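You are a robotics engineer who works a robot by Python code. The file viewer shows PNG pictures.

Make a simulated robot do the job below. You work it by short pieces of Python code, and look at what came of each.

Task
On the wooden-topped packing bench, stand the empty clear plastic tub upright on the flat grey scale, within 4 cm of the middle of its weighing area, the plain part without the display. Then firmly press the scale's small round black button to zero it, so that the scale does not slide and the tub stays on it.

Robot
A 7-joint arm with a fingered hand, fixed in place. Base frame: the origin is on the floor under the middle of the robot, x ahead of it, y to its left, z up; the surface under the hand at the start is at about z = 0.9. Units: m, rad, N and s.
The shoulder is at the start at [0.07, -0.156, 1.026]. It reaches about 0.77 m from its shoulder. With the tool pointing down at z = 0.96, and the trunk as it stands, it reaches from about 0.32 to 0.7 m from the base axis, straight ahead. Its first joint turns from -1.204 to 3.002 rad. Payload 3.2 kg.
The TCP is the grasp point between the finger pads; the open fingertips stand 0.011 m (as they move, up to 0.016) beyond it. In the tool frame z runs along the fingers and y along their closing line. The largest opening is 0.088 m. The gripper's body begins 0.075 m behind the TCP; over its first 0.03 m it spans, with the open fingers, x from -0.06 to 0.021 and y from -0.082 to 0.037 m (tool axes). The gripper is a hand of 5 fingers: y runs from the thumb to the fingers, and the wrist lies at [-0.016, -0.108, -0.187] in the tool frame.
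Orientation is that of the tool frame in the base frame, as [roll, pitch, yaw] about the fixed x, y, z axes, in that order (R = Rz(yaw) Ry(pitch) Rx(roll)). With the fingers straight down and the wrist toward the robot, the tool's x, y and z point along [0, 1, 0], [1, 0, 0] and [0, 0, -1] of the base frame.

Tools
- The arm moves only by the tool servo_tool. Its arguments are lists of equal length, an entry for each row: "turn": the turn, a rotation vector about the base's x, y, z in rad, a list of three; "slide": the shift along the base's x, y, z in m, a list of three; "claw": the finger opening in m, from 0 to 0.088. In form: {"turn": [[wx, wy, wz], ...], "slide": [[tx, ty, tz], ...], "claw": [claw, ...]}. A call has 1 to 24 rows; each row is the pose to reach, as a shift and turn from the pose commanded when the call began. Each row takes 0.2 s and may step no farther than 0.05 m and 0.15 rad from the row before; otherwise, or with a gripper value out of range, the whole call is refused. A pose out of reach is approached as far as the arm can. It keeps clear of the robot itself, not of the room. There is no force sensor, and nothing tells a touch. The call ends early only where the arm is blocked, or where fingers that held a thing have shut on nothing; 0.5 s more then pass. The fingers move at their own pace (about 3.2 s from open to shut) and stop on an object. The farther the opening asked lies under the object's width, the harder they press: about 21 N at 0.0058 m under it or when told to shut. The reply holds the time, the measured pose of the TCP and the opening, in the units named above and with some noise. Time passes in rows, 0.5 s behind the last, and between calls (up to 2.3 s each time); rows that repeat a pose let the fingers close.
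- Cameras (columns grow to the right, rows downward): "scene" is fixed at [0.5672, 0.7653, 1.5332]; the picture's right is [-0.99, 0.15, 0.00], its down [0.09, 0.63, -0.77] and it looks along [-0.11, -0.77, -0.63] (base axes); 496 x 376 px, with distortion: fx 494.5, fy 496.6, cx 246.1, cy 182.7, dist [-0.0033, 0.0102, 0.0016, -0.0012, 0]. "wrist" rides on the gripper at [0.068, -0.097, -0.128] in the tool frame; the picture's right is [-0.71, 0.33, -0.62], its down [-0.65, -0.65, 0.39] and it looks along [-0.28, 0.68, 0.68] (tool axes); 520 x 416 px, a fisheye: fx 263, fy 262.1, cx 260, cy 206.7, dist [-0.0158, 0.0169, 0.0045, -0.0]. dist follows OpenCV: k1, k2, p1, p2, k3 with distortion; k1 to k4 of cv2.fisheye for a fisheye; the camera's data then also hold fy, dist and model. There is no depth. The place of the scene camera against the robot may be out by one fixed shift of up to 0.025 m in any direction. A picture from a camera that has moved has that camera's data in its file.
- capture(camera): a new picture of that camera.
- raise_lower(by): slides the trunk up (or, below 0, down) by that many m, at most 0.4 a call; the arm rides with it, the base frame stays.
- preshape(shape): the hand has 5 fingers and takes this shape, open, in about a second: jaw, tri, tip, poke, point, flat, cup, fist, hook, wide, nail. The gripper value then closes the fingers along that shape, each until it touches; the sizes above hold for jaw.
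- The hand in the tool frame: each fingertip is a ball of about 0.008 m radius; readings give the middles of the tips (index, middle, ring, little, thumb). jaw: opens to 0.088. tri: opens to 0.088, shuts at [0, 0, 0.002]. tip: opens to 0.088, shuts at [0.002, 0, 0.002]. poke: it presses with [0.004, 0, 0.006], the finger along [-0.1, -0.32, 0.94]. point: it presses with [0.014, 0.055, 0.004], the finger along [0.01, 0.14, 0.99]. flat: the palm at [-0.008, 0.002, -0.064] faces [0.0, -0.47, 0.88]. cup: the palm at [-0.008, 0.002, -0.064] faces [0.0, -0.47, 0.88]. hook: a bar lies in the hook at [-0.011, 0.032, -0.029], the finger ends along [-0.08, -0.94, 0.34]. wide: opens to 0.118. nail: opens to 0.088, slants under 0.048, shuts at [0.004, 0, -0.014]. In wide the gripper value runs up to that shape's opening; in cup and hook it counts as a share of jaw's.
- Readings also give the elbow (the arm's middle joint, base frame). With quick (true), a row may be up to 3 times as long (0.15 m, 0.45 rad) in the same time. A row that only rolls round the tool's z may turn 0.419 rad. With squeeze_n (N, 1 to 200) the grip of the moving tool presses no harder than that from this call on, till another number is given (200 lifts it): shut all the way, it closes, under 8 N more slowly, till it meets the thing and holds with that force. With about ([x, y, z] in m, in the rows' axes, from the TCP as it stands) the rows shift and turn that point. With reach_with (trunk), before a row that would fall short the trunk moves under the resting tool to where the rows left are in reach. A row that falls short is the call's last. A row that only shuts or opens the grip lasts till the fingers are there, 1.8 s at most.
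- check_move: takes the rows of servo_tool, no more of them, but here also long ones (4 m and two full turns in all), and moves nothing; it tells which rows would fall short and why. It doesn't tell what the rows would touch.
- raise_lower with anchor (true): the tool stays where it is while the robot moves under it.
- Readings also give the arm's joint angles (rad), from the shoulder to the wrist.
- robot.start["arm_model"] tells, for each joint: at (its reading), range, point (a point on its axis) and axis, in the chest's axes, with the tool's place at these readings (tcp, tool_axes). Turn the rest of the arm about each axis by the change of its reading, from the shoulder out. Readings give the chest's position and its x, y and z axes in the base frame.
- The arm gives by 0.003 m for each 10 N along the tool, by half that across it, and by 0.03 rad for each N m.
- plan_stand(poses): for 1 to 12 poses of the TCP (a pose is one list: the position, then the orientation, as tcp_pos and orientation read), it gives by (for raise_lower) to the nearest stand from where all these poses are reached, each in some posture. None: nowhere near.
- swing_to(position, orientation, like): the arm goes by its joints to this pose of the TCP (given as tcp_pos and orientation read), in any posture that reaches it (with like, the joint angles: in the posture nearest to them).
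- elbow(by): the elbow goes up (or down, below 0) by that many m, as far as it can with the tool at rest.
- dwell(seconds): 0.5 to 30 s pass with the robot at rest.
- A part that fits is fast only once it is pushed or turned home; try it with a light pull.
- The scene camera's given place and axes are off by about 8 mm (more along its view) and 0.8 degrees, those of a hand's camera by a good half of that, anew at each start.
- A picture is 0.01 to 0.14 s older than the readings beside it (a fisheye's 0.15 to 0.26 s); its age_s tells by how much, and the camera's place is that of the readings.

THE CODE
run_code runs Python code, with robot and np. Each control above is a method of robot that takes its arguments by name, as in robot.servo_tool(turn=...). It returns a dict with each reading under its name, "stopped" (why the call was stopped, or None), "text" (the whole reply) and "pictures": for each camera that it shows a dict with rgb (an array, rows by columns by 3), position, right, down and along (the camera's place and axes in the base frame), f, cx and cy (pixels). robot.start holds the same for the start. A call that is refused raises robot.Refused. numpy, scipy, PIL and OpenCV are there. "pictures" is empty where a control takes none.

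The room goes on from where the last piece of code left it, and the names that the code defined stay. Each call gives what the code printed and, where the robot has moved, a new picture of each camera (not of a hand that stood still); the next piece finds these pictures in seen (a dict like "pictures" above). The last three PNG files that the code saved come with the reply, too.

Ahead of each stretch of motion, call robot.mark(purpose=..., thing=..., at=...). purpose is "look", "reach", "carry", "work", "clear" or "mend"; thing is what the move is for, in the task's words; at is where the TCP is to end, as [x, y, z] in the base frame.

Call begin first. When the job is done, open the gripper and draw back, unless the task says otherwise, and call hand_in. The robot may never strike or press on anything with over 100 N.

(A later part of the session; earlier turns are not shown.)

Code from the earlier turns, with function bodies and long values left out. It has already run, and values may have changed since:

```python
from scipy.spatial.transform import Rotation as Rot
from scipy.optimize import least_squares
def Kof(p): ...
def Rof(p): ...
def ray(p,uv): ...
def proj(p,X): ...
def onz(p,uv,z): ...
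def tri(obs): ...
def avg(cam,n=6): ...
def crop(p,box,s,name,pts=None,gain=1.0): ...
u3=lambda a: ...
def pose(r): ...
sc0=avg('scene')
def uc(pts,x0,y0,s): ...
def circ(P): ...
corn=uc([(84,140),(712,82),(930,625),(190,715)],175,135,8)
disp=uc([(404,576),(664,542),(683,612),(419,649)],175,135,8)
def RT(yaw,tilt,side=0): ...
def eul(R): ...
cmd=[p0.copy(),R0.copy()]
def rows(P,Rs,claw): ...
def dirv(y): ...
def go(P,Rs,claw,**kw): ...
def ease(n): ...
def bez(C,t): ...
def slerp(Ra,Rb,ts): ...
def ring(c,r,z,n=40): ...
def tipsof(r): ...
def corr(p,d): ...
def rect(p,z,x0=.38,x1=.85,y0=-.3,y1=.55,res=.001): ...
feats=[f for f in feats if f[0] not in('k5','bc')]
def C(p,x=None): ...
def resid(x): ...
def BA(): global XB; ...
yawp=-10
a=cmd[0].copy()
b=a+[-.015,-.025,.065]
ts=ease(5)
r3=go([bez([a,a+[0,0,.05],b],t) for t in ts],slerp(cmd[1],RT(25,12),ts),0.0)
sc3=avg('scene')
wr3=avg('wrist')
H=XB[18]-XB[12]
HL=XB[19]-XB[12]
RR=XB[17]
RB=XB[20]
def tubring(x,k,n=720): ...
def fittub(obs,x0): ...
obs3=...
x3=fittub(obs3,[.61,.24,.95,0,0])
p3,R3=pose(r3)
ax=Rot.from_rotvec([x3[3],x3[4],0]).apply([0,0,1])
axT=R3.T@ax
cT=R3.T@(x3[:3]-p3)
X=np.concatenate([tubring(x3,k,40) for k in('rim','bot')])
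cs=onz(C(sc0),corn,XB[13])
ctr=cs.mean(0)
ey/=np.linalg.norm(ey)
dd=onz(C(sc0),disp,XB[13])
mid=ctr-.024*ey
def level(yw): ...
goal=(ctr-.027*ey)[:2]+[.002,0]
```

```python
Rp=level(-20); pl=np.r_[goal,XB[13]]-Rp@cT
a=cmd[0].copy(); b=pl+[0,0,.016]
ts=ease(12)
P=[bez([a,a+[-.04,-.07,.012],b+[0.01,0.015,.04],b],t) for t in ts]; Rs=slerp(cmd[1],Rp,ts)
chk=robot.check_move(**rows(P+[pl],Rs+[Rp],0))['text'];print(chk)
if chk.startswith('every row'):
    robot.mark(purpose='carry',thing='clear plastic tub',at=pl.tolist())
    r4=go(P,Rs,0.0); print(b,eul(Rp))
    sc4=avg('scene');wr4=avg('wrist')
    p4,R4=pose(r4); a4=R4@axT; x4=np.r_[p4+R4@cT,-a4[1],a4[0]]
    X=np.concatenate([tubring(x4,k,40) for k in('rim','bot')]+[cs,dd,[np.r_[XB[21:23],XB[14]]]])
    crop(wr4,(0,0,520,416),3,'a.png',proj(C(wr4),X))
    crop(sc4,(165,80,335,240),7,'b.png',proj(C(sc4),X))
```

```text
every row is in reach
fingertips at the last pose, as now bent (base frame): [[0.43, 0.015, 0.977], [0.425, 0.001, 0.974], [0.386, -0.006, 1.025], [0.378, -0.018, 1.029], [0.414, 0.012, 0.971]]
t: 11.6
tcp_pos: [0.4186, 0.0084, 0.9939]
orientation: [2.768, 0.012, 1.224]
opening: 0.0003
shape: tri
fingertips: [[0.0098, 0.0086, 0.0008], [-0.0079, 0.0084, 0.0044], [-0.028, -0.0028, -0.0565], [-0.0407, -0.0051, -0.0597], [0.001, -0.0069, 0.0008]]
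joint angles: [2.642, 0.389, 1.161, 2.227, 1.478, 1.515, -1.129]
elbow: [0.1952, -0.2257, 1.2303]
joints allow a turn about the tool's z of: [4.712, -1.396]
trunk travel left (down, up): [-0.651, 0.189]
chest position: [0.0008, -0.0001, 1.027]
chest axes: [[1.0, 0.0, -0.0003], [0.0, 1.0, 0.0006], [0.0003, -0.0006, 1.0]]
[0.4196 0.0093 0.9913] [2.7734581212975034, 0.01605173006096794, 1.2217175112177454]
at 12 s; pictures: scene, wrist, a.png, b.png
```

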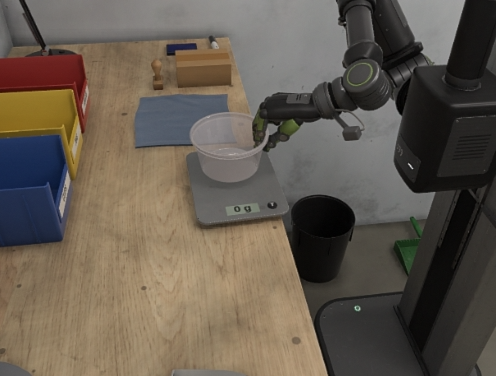

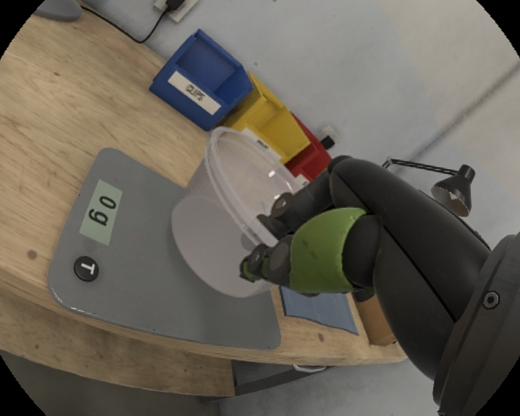

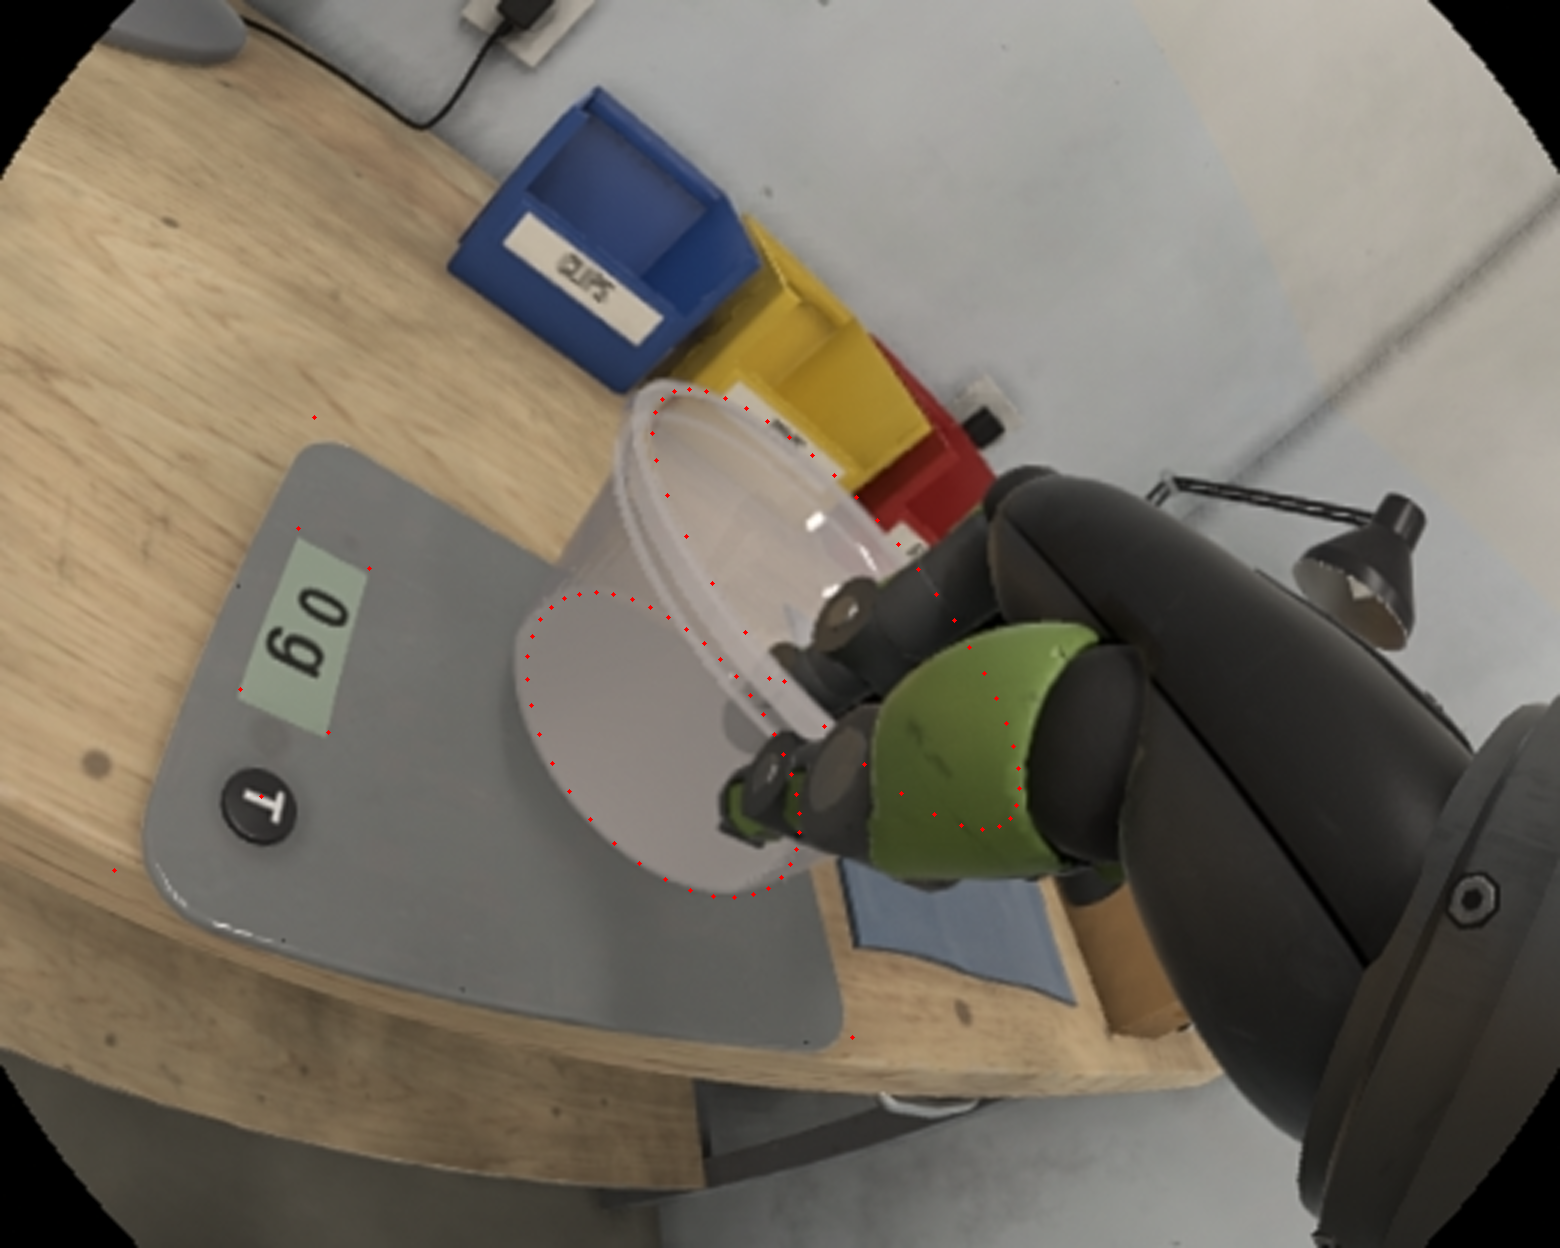

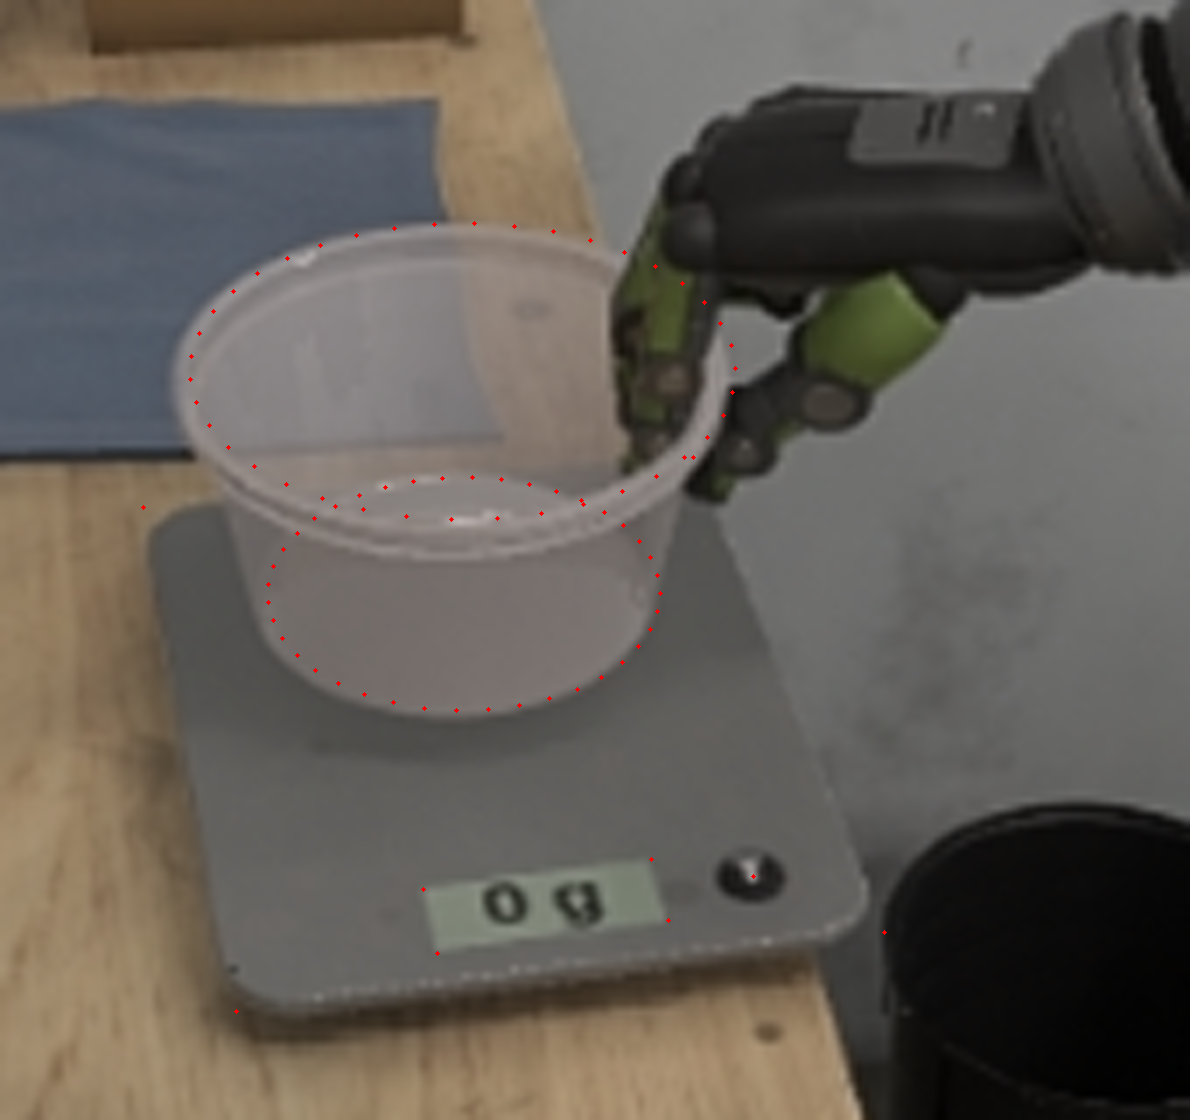

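```python
F={f[0]:f for f in feats}
for n,uv in [('button',(259,806)),('k1',(96,765)),('k3',(963,1012)),('bin',(447,267)),('d0',(368,573)),('d1',(326,737)),('d2',(238,695)),('d3',(299,537))]: F[n][2].append((wr4,u3(uv)))
rb_=BA()
crop(wr4,(40,170,140,320),9,'a.png')
H=XB[18]-XB[12];HL=XB[19]-XB[12];RR=XB[17];RB=XB[20]
obs4=[(sc4,uc([(172,385),(200,310),(280,255),(380,226),(470,220),(560,232),(620,255),(732,370)],165,80,7),'rim'),
(sc4,uc([(215,475),(290,528),(380,556),(460,561),(560,545),(650,505)],165,80,7),'lip'),
(sc4,uc([(275,650),(330,692),(400,712),(460,716),(540,704),(610,675),(648,630),(420,481),(520,483)],165,80,7),'bot'),
(wr4,u3([(514,670),(535,750),(590,825),(660,876),(725,894)]),'bot'),
(wr4,u3([(660,378),(710,388),(780,427),(850,493),(895,550)]),'rim')]
x4=fittub(obs4,x4);print(x4,np.degrees(x4[3:]))
```

```text
rms 0.6011083472561366 max 1.8960604839790562
[ 0.0008  0.0089  0.0137  0.0071  0.0073 -0.0113] [ 0.0036 -0.0039  0.0082 -0.0036 -0.0103 -0.0019]
zt zs zb cx cy rr zr zl rb [0.9004 0.9186 0.9194 0.6313 0.267  0.0726 0.9758 0.9683 0.0547] [0.0011 0.001  0.0015 0.0011 0.0007 0.0007 0.001  0.0012 0.0004]
button [0.4132 0.096 ] [0.001  0.0007]
rms 0.6355143001741634
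[ 0.4778 -0.0093  0.9389 -0.0184  0.01  ] [-1.056   0.5729]
at 12 s; pictures: a.png
```

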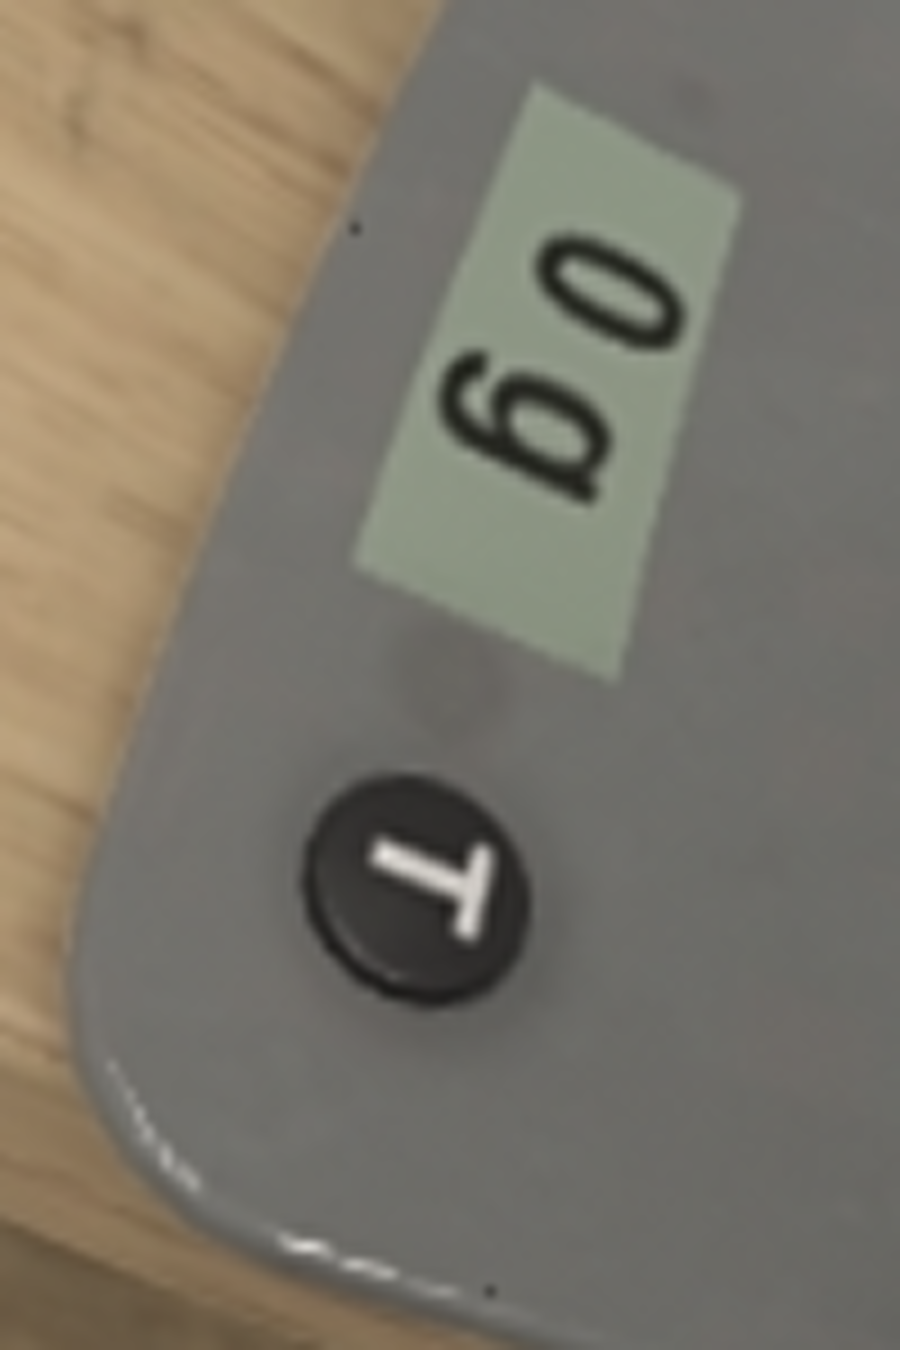

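```python
a=cmd[0].copy(); b=a+[0,-.003,-.020]
robot.mark(purpose='carry',thing='clear plastic tub',at=b.tolist())
r5=go([bez([a,b],t) for t in [.3,.65,.88,1]],[Rp]*4,0.0)
```

```text
t: 12.9
tcp_pos: [0.4176, 0.0069, 0.9732]
orientation: [2.769, 0.015, 1.224]
opening: 0.0003
shape: tri
fingertips: [[0.0098, 0.0086, 0.0008], [-0.0079, 0.0069, 0.0045], [-0.028, -0.0028, -0.0565], [-0.0407, -0.0051, -0.0597], [0.0013, -0.007, 0.0021]]
joint angles: [2.62, 0.374, 1.129, 2.265, 1.44, 1.499, -1.066]
elbow: [0.1985, -0.2243, 1.2283]
joints allow a turn about the tool's z of: [4.538, -1.396]
trunk travel left (down, up): [-0.651, 0.189]
chest position: [0.0006, -0.0002, 1.027]
chest axes: [[1.0, 0.0, -0.0002], [0.0, 1.0, 0.0006], [0.0002, -0.0006, 1.0]]
at 13 s; pictures: scene, wrist
```

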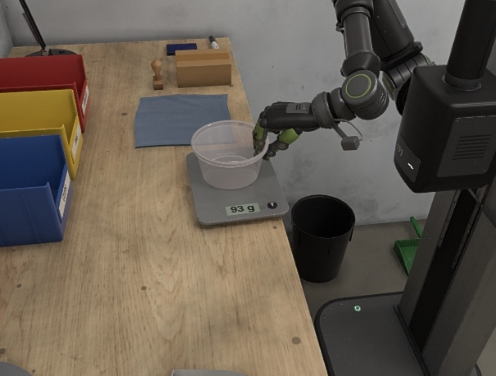

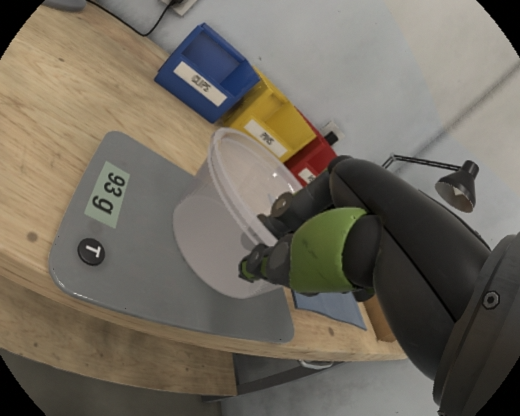

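```python
btn=np.r_[XB[21:23],.921]
a=cmd[0].copy(); up=-RT(-20,15)[:,2]
Rb=RT(-32,17); hov=btn+[-.004,.002,.10]
P=[a]+[a+up*s for s in (.008,.022,.04)]; Rs=[Rp]*4
ts=np.array([.2,.42,.64,.85,1])
P+=[bez([P[3],P[3]+up*.03,hov+[-.005,-.03,.02],hov],t) for t in ts]; Rs+=slerp(Rp,Rb,ts)
chk=robot.check_move(**rows(P+[btn],Rs+[Rb],.036))['text'];print(chk)
if chk.startswith('every row'):
    robot.mark(purpose='clear',thing='clear plastic tub',at=hov.tolist())
    r6=go(P,Rs,.036);print(hov)
```

```text
every row is in reach
fingertips at the last pose, as now bent (base frame): [[0.425, 0.101, 0.922], [0.415, 0.087, 0.919], [0.381, 0.084, 0.973], [0.371, 0.074, 0.977], [0.408, 0.102, 0.917]]
t: 17.2
tcp_pos: [0.4099, 0.1007, 1.0207]
orientation: [2.842, -0.002, 1.015]
opening: 0.0355
shape: tri
fingertips: [[0.0096, 0.0253, 0.0035], [-0.0088, 0.0248, 0.0031], [-0.028, -0.0043, -0.0474], [-0.0425, -0.0058, -0.0524], [-0.0003, -0.0263, 0.0024]]
joint angles: [2.592, -0.031, 1.286, 1.712, 1.747, 1.702, -1.089]
elbow: [0.2071, -0.1214, 1.2339]
joints allow a turn about the tool's z of: [0.524, -1.745]
trunk travel left (down, up): [-0.651, 0.189]
chest position: [0.0007, 0.0002, 1.027]
chest axes: [[1.0, 0.0, -0.0003], [0.0, 1.0, 0.0003], [0.0003, -0.0003, 1.0]]
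[0.4092 0.098  1.021 ]
at 17 s; pictures: scene, wrist
```

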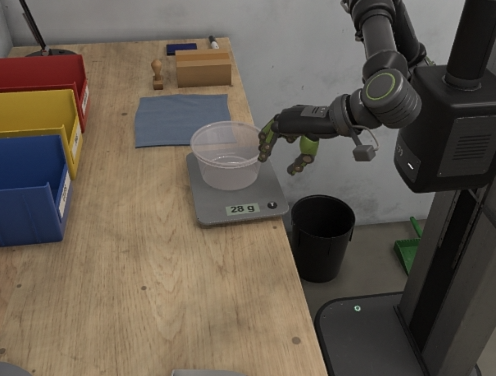

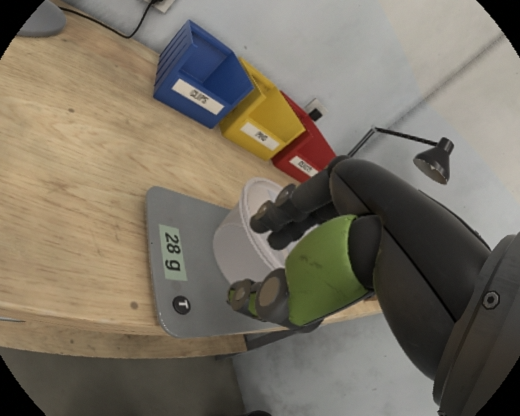

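```python
sc6=avg('scene');wr6=avg('wrist')
robot.mark(purpose='reach',thing="scale's small round black button",at=(btn+[0,0,.006]).tolist())
r7=robot.preshape(shape='poke');print(r7['text'])
sc7=avg('scene');wr7=avg('wrist')
print(tipsof(r7))
X=np.r_[tipsof(r7),[btn],ring((.477,-.011),RB,XB[13]),ring((.477,-.011),RR,XB[13]+H)]
crop(wr7,(120,160,320,350),6,'a.png',proj(C(wr7),X))
crop(sc7,(175,90,345,240),7,'b.png',proj(C(sc7),X))
```

```text
t: 18.8
tcp_pos: [0.4098, 0.0998, 1.0209]
orientation: [2.842, -0.002, 1.015]
opening: 0.0
shape: poke
fingertips: [[0.0038, 0.0094, 0.0009], [-0.01, -0.0006, -0.0383], [-0.0294, -0.0038, -0.0443], [-0.0454, -0.0069, -0.0467], [0.012, -0.0011, -0.0304]]
joint angles: [2.592, -0.03, 1.286, 1.716, 1.745, 1.702, -1.089]
elbow: [0.2071, -0.1214, 1.2339]
trunk travel left (down, up): [-0.651, 0.189]
chest position: [0.0007, 0.0003, 1.027]
chest axes: [[1.0, 0.0, -0.0003], [0.0, 1.0, 0.0002], [0.0003, -0.0002, 1.0]]
[[0.4197 0.0981 1.0228]
 [0.3944 0.0975 1.0573]
 [0.3801 0.0836 1.062 ]
 [0.3685 0.0719 1.0634]
 [0.4076 0.1152 1.0496]]
at 19 s; pictures: scene, wrist, a.png, b.png
```

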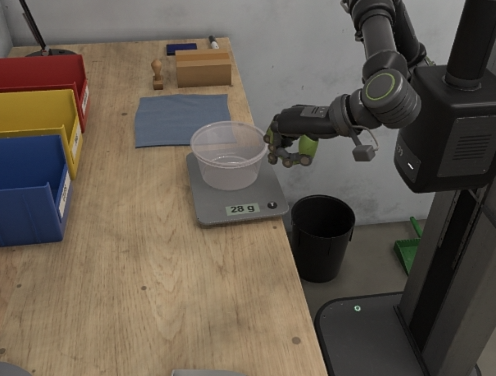

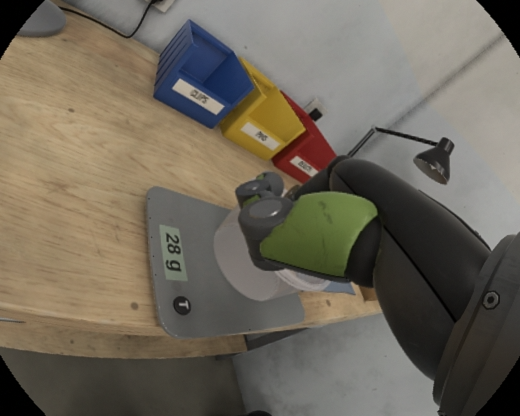

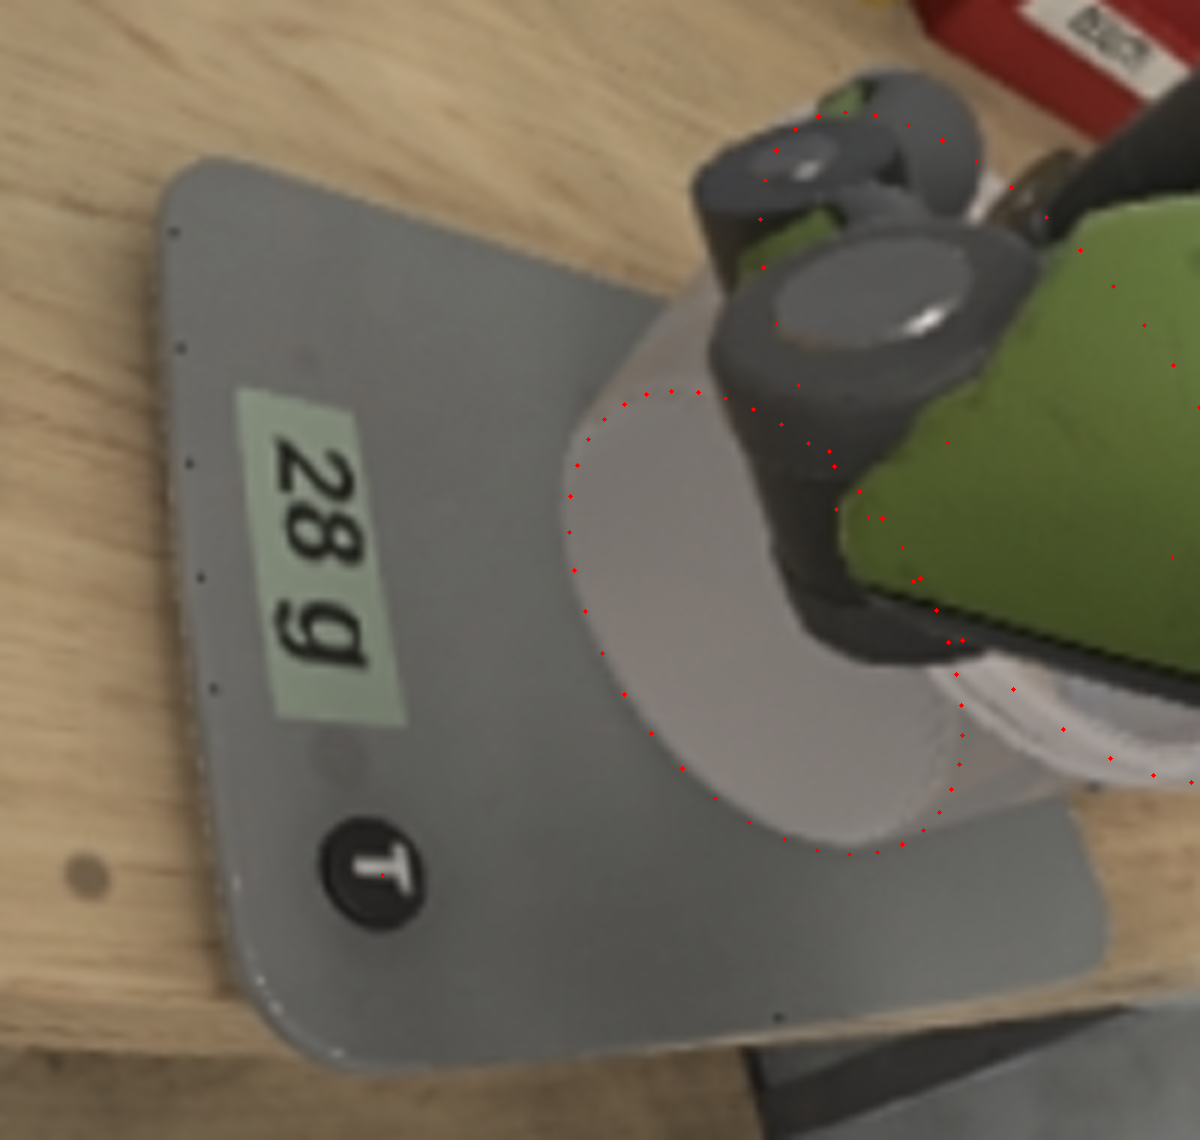

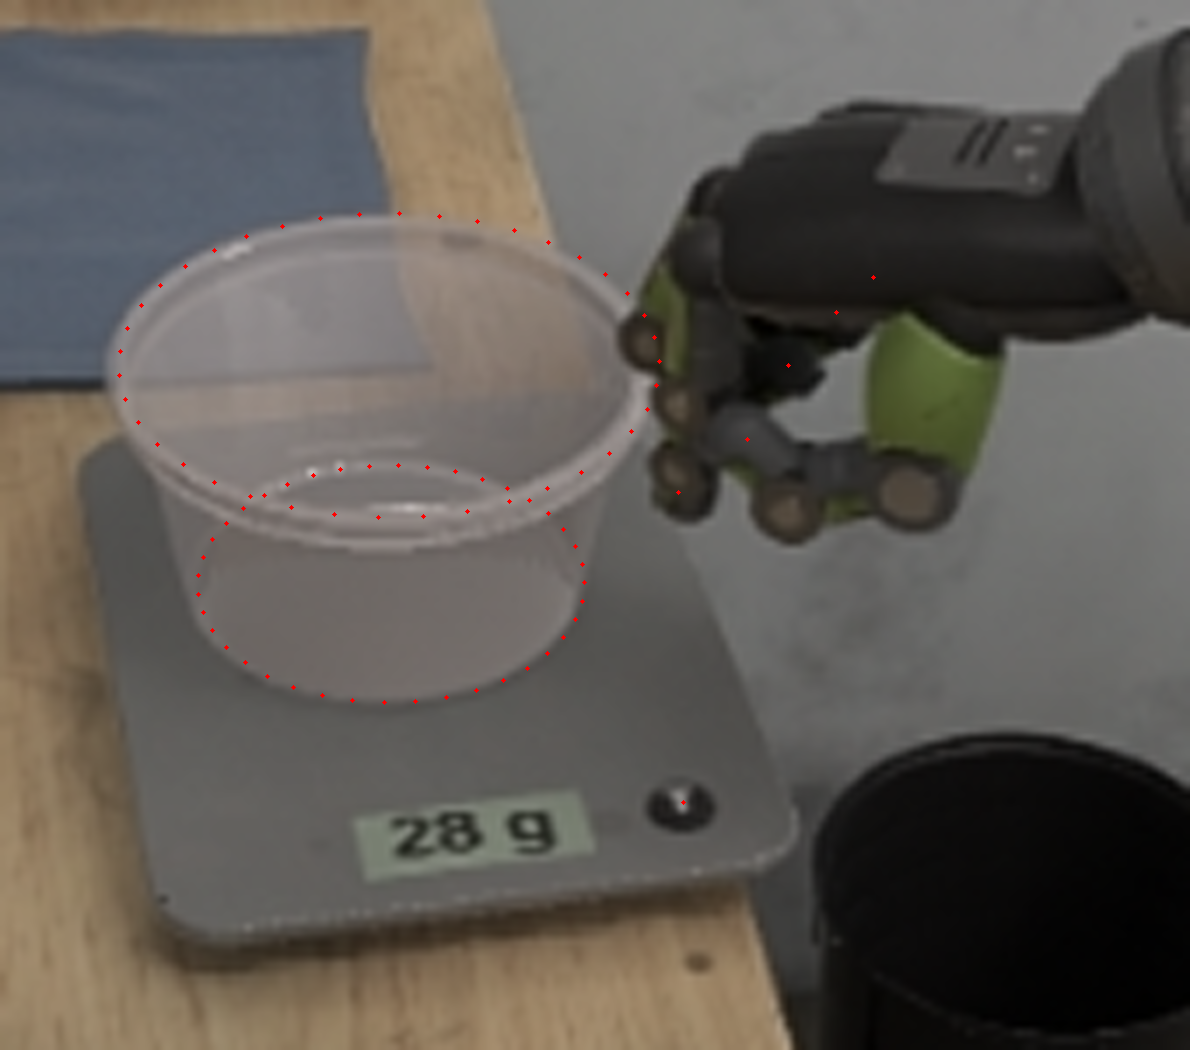

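```python
for n,uv in [('button',(374,873)),('k1',(87,876)),('d0',(352,413)),('d1',(408,727)),('d2',(278,716)),('d3',(236,387))]: F[n][2].append((wr7,uc([uv],120,160,6)[0]))
rb_=BA()
p7,R7=pose(r7)
for n,a,b in [('mcp',(912,492),(875,290)),('ip',(790,513),(800,162)),('tip',(745,438),(900,140))]:
    X,e=tri([(C(sc7),uc([a],175,90,7)[0]),(C(wr7),uc([b],120,160,6)[0])]); print(n,X,e,R7.T@(X-p7))
print(onz(C(wr7),uc([(318,868),(428,882),(368,816),(380,933)],120,160,6),.920))
print('edge',onz(C(sc7),uc([(750,890),(790,1000)],175,90,7),XB[12]))
```

```text
rms 0.6087699682839437 max 2.0276764997318963
[ 0.0026  0.0089  0.0125  0.0069  0.0043 -0.0102] [ 0.0036 -0.0038  0.0086 -0.0032 -0.0092 -0.0021]
zt zs zb cx cy rr zr zl rb [0.8997 0.9178 0.9184 0.6323 0.2669 0.0728 0.9753 0.9678 0.0549] [0.0009 0.0007 0.0011 0.0009 0.0006 0.0007 0.001  0.0012 0.0003]
button [0.4141 0.0955] [0.0007 0.0007]
mcp [0.3839 0.1701 1.0775] [np.float64(0.004689126670358241), np.float64(0.004689126670358158)] [ 0.0462 -0.0398 -0.0714]
ip [0.4076 0.1567 1.0654] [np.float64(0.0056690415132956895), np.float64(0.005669041513295889)] [ 0.0473 -0.0174 -0.0518]
tip [0.4148 0.1414 1.0697] [np.float64(0.0009161482346634105), np.float64(0.0009161482346632576)] [ 0.0381 -0.0025 -0.0518]
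[[0.4139 0.1059 0.92  ]
 [0.4131 0.087  0.92  ]
 [0.4231 0.096  0.92  ]
 [0.4044 0.097  0.92  ]]
edge [[0.3976 0.1093 0.8997]
 [0.3956 0.1507 0.8997]]
at 19 s; pictures: none, as the robot has not moved
```

```python
sc7b=avg('scene');wr7b=avg('wrist')
X=np.r_[tipsof(r7),[btn]]
crop(wr7b,(140,160,340,350),6,'a.png',proj(C(wr7b),X))
crop(sc7b,(175,90,345,240),7,'b.png',proj(C(sc7b),X))
print(wr7b['age_s'],sc7b['age_s'],wr7b['position'],wr7['position'])
```

```text
0.244 0.044 [0.3347 0.2261 1.1136] [0.3347 0.2261 1.1136]
at 19 s; pictures: a.png, b.png
```

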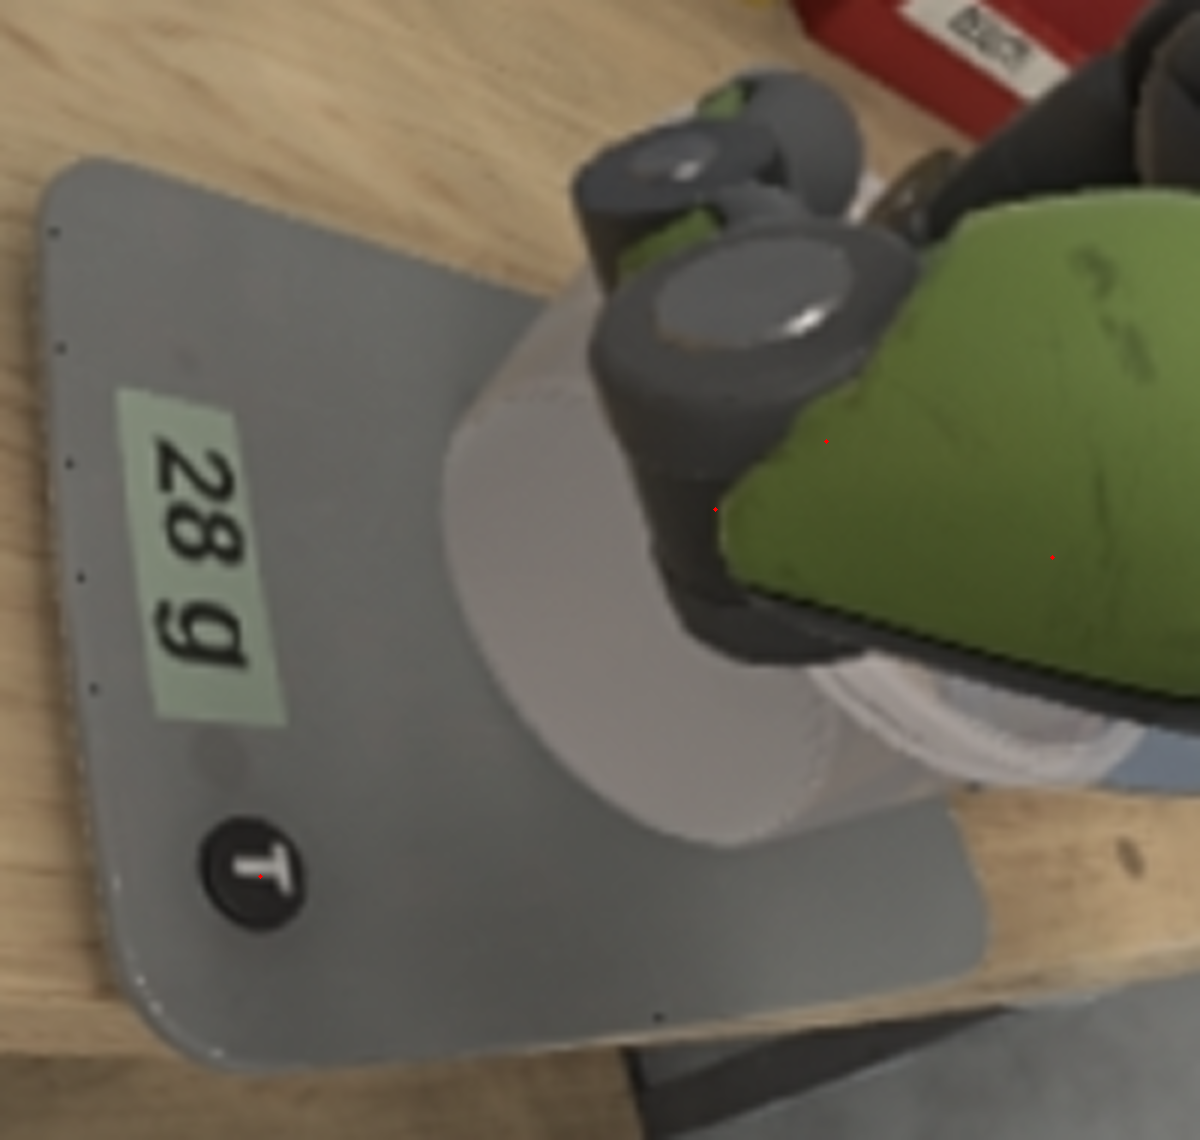

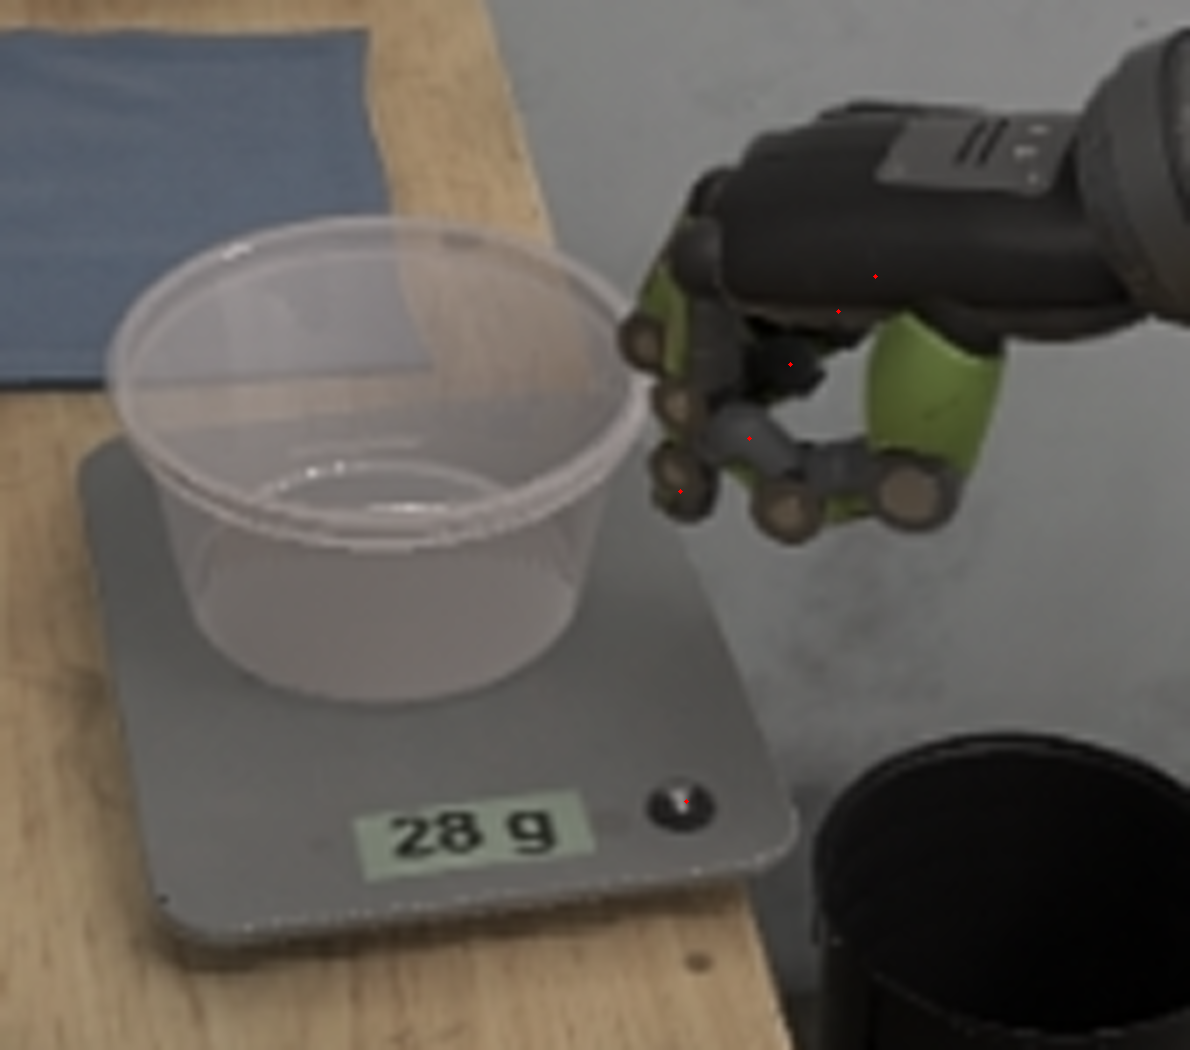

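```python
btn=np.array([.4141,.096,.920])
Rb=RT(-32,15)
ball=np.array([.0045,.004,-.001])
off=np.array([.0003,.0015,0])
b=btn+[0,0,.008+.02]-Rb@ball-off
a=cmd[0].copy();ts=ease(5)
r8=go([bez([a,b],t) for t in ts],slerp(cmd[1],Rb,ts),0.0);print(b,tipsof(r8))
sc8=avg('scene');wr8=avg('wrist')
X=np.r_[tipsof(r8),[btn]]
crop(wr8,(120,140,360,350),5,'a.png',proj(C(wr8),X))
crop(sc8,(175,100,345,240),7,'b.png',proj(C(sc8),X))
```

```text
t: 20.6
tcp_pos: [0.4081, 0.0946, 0.9461]
orientation: [2.874, -0.001, 1.015]
opening: 0.0
shape: poke
fingertips: [[0.004, 0.0017, -0.0002], [-0.0098, -0.0011, -0.0405], [-0.0282, -0.0032, -0.0466], [-0.0431, -0.0066, -0.0529], [0.008, -0.0051, -0.0342]]
joint angles: [2.498, -0.065, 1.206, 1.834, 1.696, 1.602, -0.918]
elbow: [0.2242, -0.1123, 1.2198]
joints allow a turn about the tool's z of: [0.524, -1.745]
trunk travel left (down, up): [-0.651, 0.189]
chest position: [0.0009, 0.0003, 1.027]
chest axes: [[1.0, 0.0, -0.0004], [0.0, 1.0, 0.0002], [0.0004, -0.0002, 1.0]]
[0.4084 0.0926 0.946 ] [[0.4116 0.0972 0.9467]
 [0.3929 0.0925 0.9849]
 [0.3801 0.0787 0.9902]
 [0.368  0.0687 0.9953]
 [0.4004 0.1087 0.9777]]
at 21 s; pictures: scene, wrist, a.png, b.png
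```

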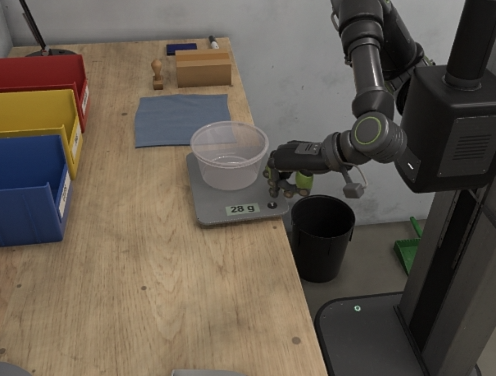

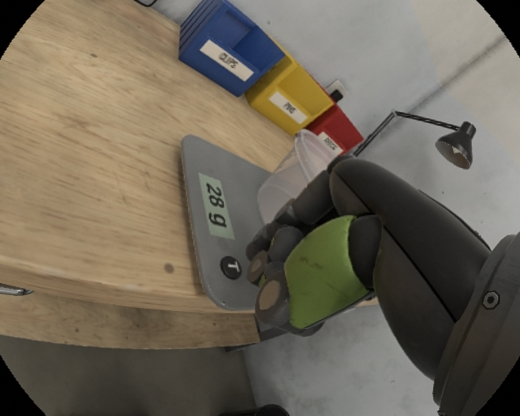

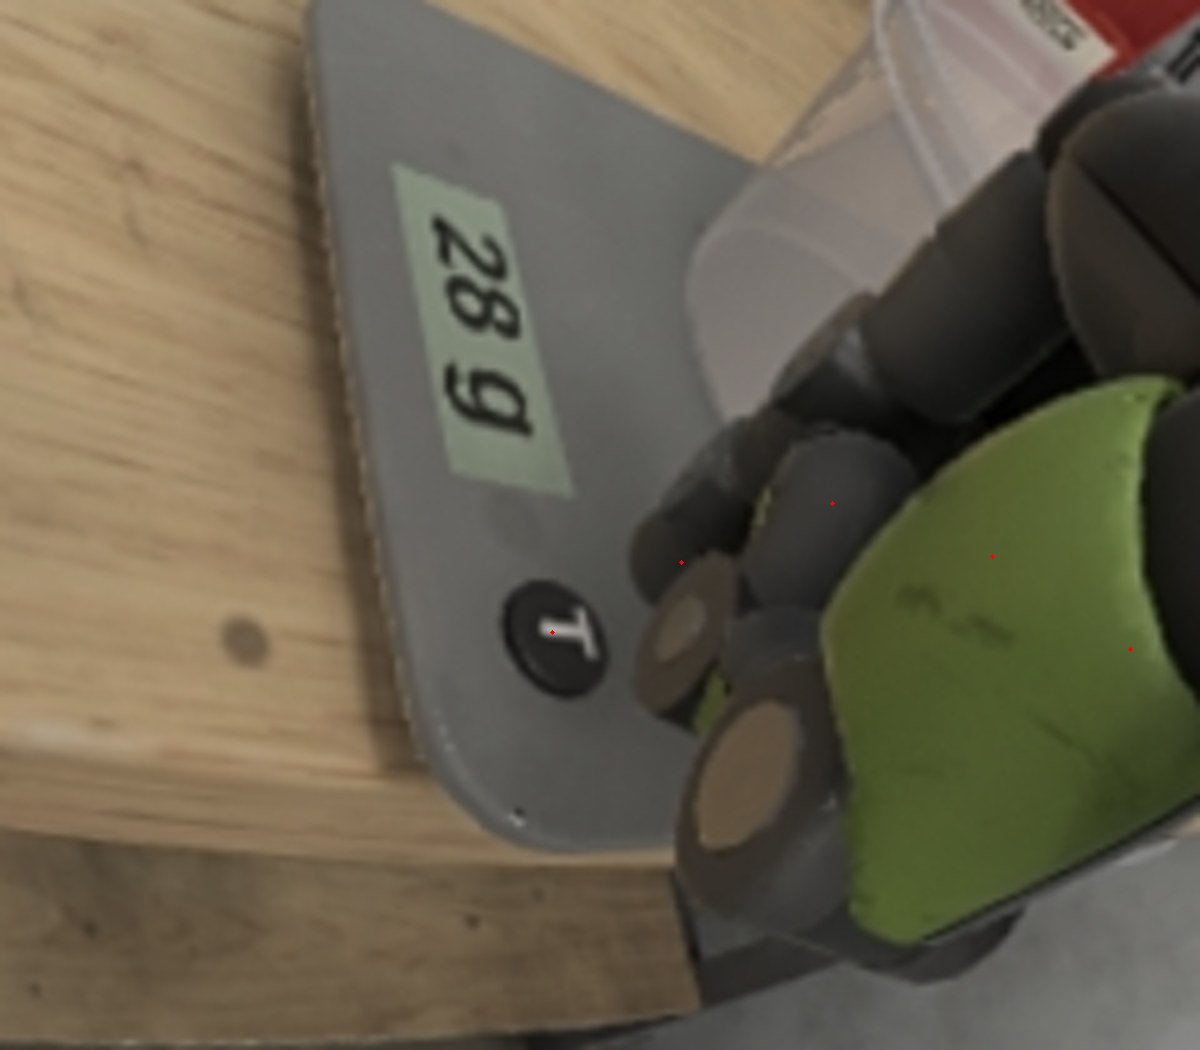

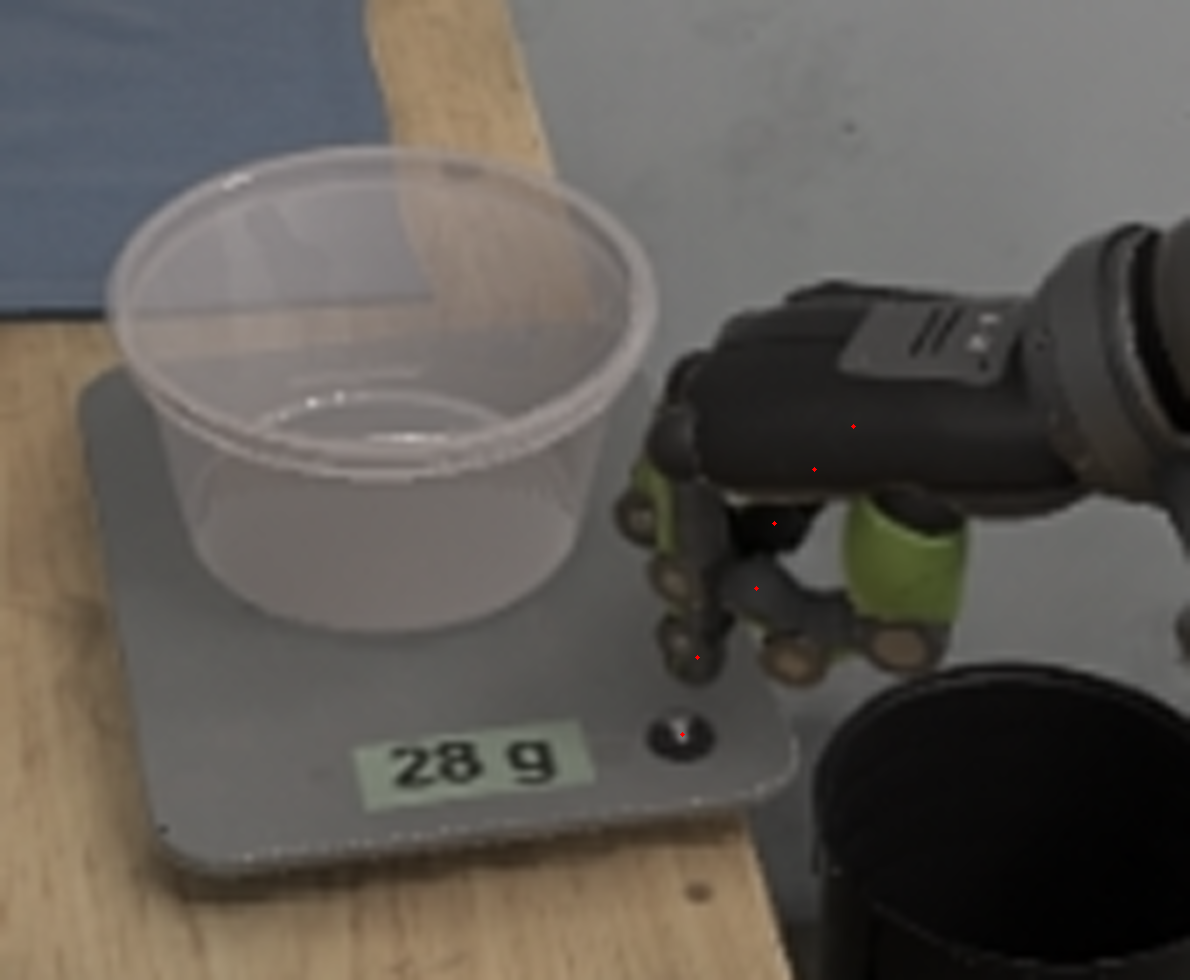

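```python
a=cmd[0].copy()
P=[a+[.002,-.0013,-.007],a+[.003,-.002,-.013],a+[.003,-.002,-.0175],a+[.003,-.002,-.021],a+[.003,-.002,-.0238]]
robot.mark(purpose='work',thing="scale's small round black button",at=P[-1].tolist())
r9=go(P,[Rb]*5,0.0);print(P[-1],tipsof(r9))
sc9=avg('scene');wr9=avg('wrist')
X=np.r_[tipsof(r9),[btn]]
crop(wr9,(120,120,360,330),5,'a.png',proj(C(wr9),X))
crop(sc9,(175,100,345,240),7,'b.png',proj(C(sc9),X))
```

```text
t: 21.9
tcp_pos: [0.4104, 0.0922, 0.9244]
orientation: [2.873, -0.002, 1.015]
opening: 0.0
shape: poke
fingertips: [[0.0059, 0.0014, -0.0011], [-0.0098, -0.0011, -0.0405], [-0.0282, -0.0032, -0.0466], [-0.0431, -0.0066, -0.0529], [0.008, -0.0051, -0.0342]]
joint angles: [2.468, -0.084, 1.171, 1.857, 1.667, 1.571, -0.869]
elbow: [0.2317, -0.1089, 1.2115]
joints allow a turn about the tool's z of: [0.524, -1.745]
trunk travel left (down, up): [-0.651, 0.189]
chest position: [0.0005, 0.0002, 1.027]
chest axes: [[1.0, 0.0, -0.0001], [0.0, 1.0, 0.0003], [0.0001, -0.0003, 1.0]]
[0.4114 0.0906 0.9222] [[0.4144 0.0967 0.9258]
 [0.3952 0.09   0.9631]
 [0.3823 0.0763 0.9684]
 [0.3703 0.0663 0.9736]
 [0.4027 0.1063 0.956 ]]
at 22 s; pictures: scene, wrist, a.png, b.png
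```

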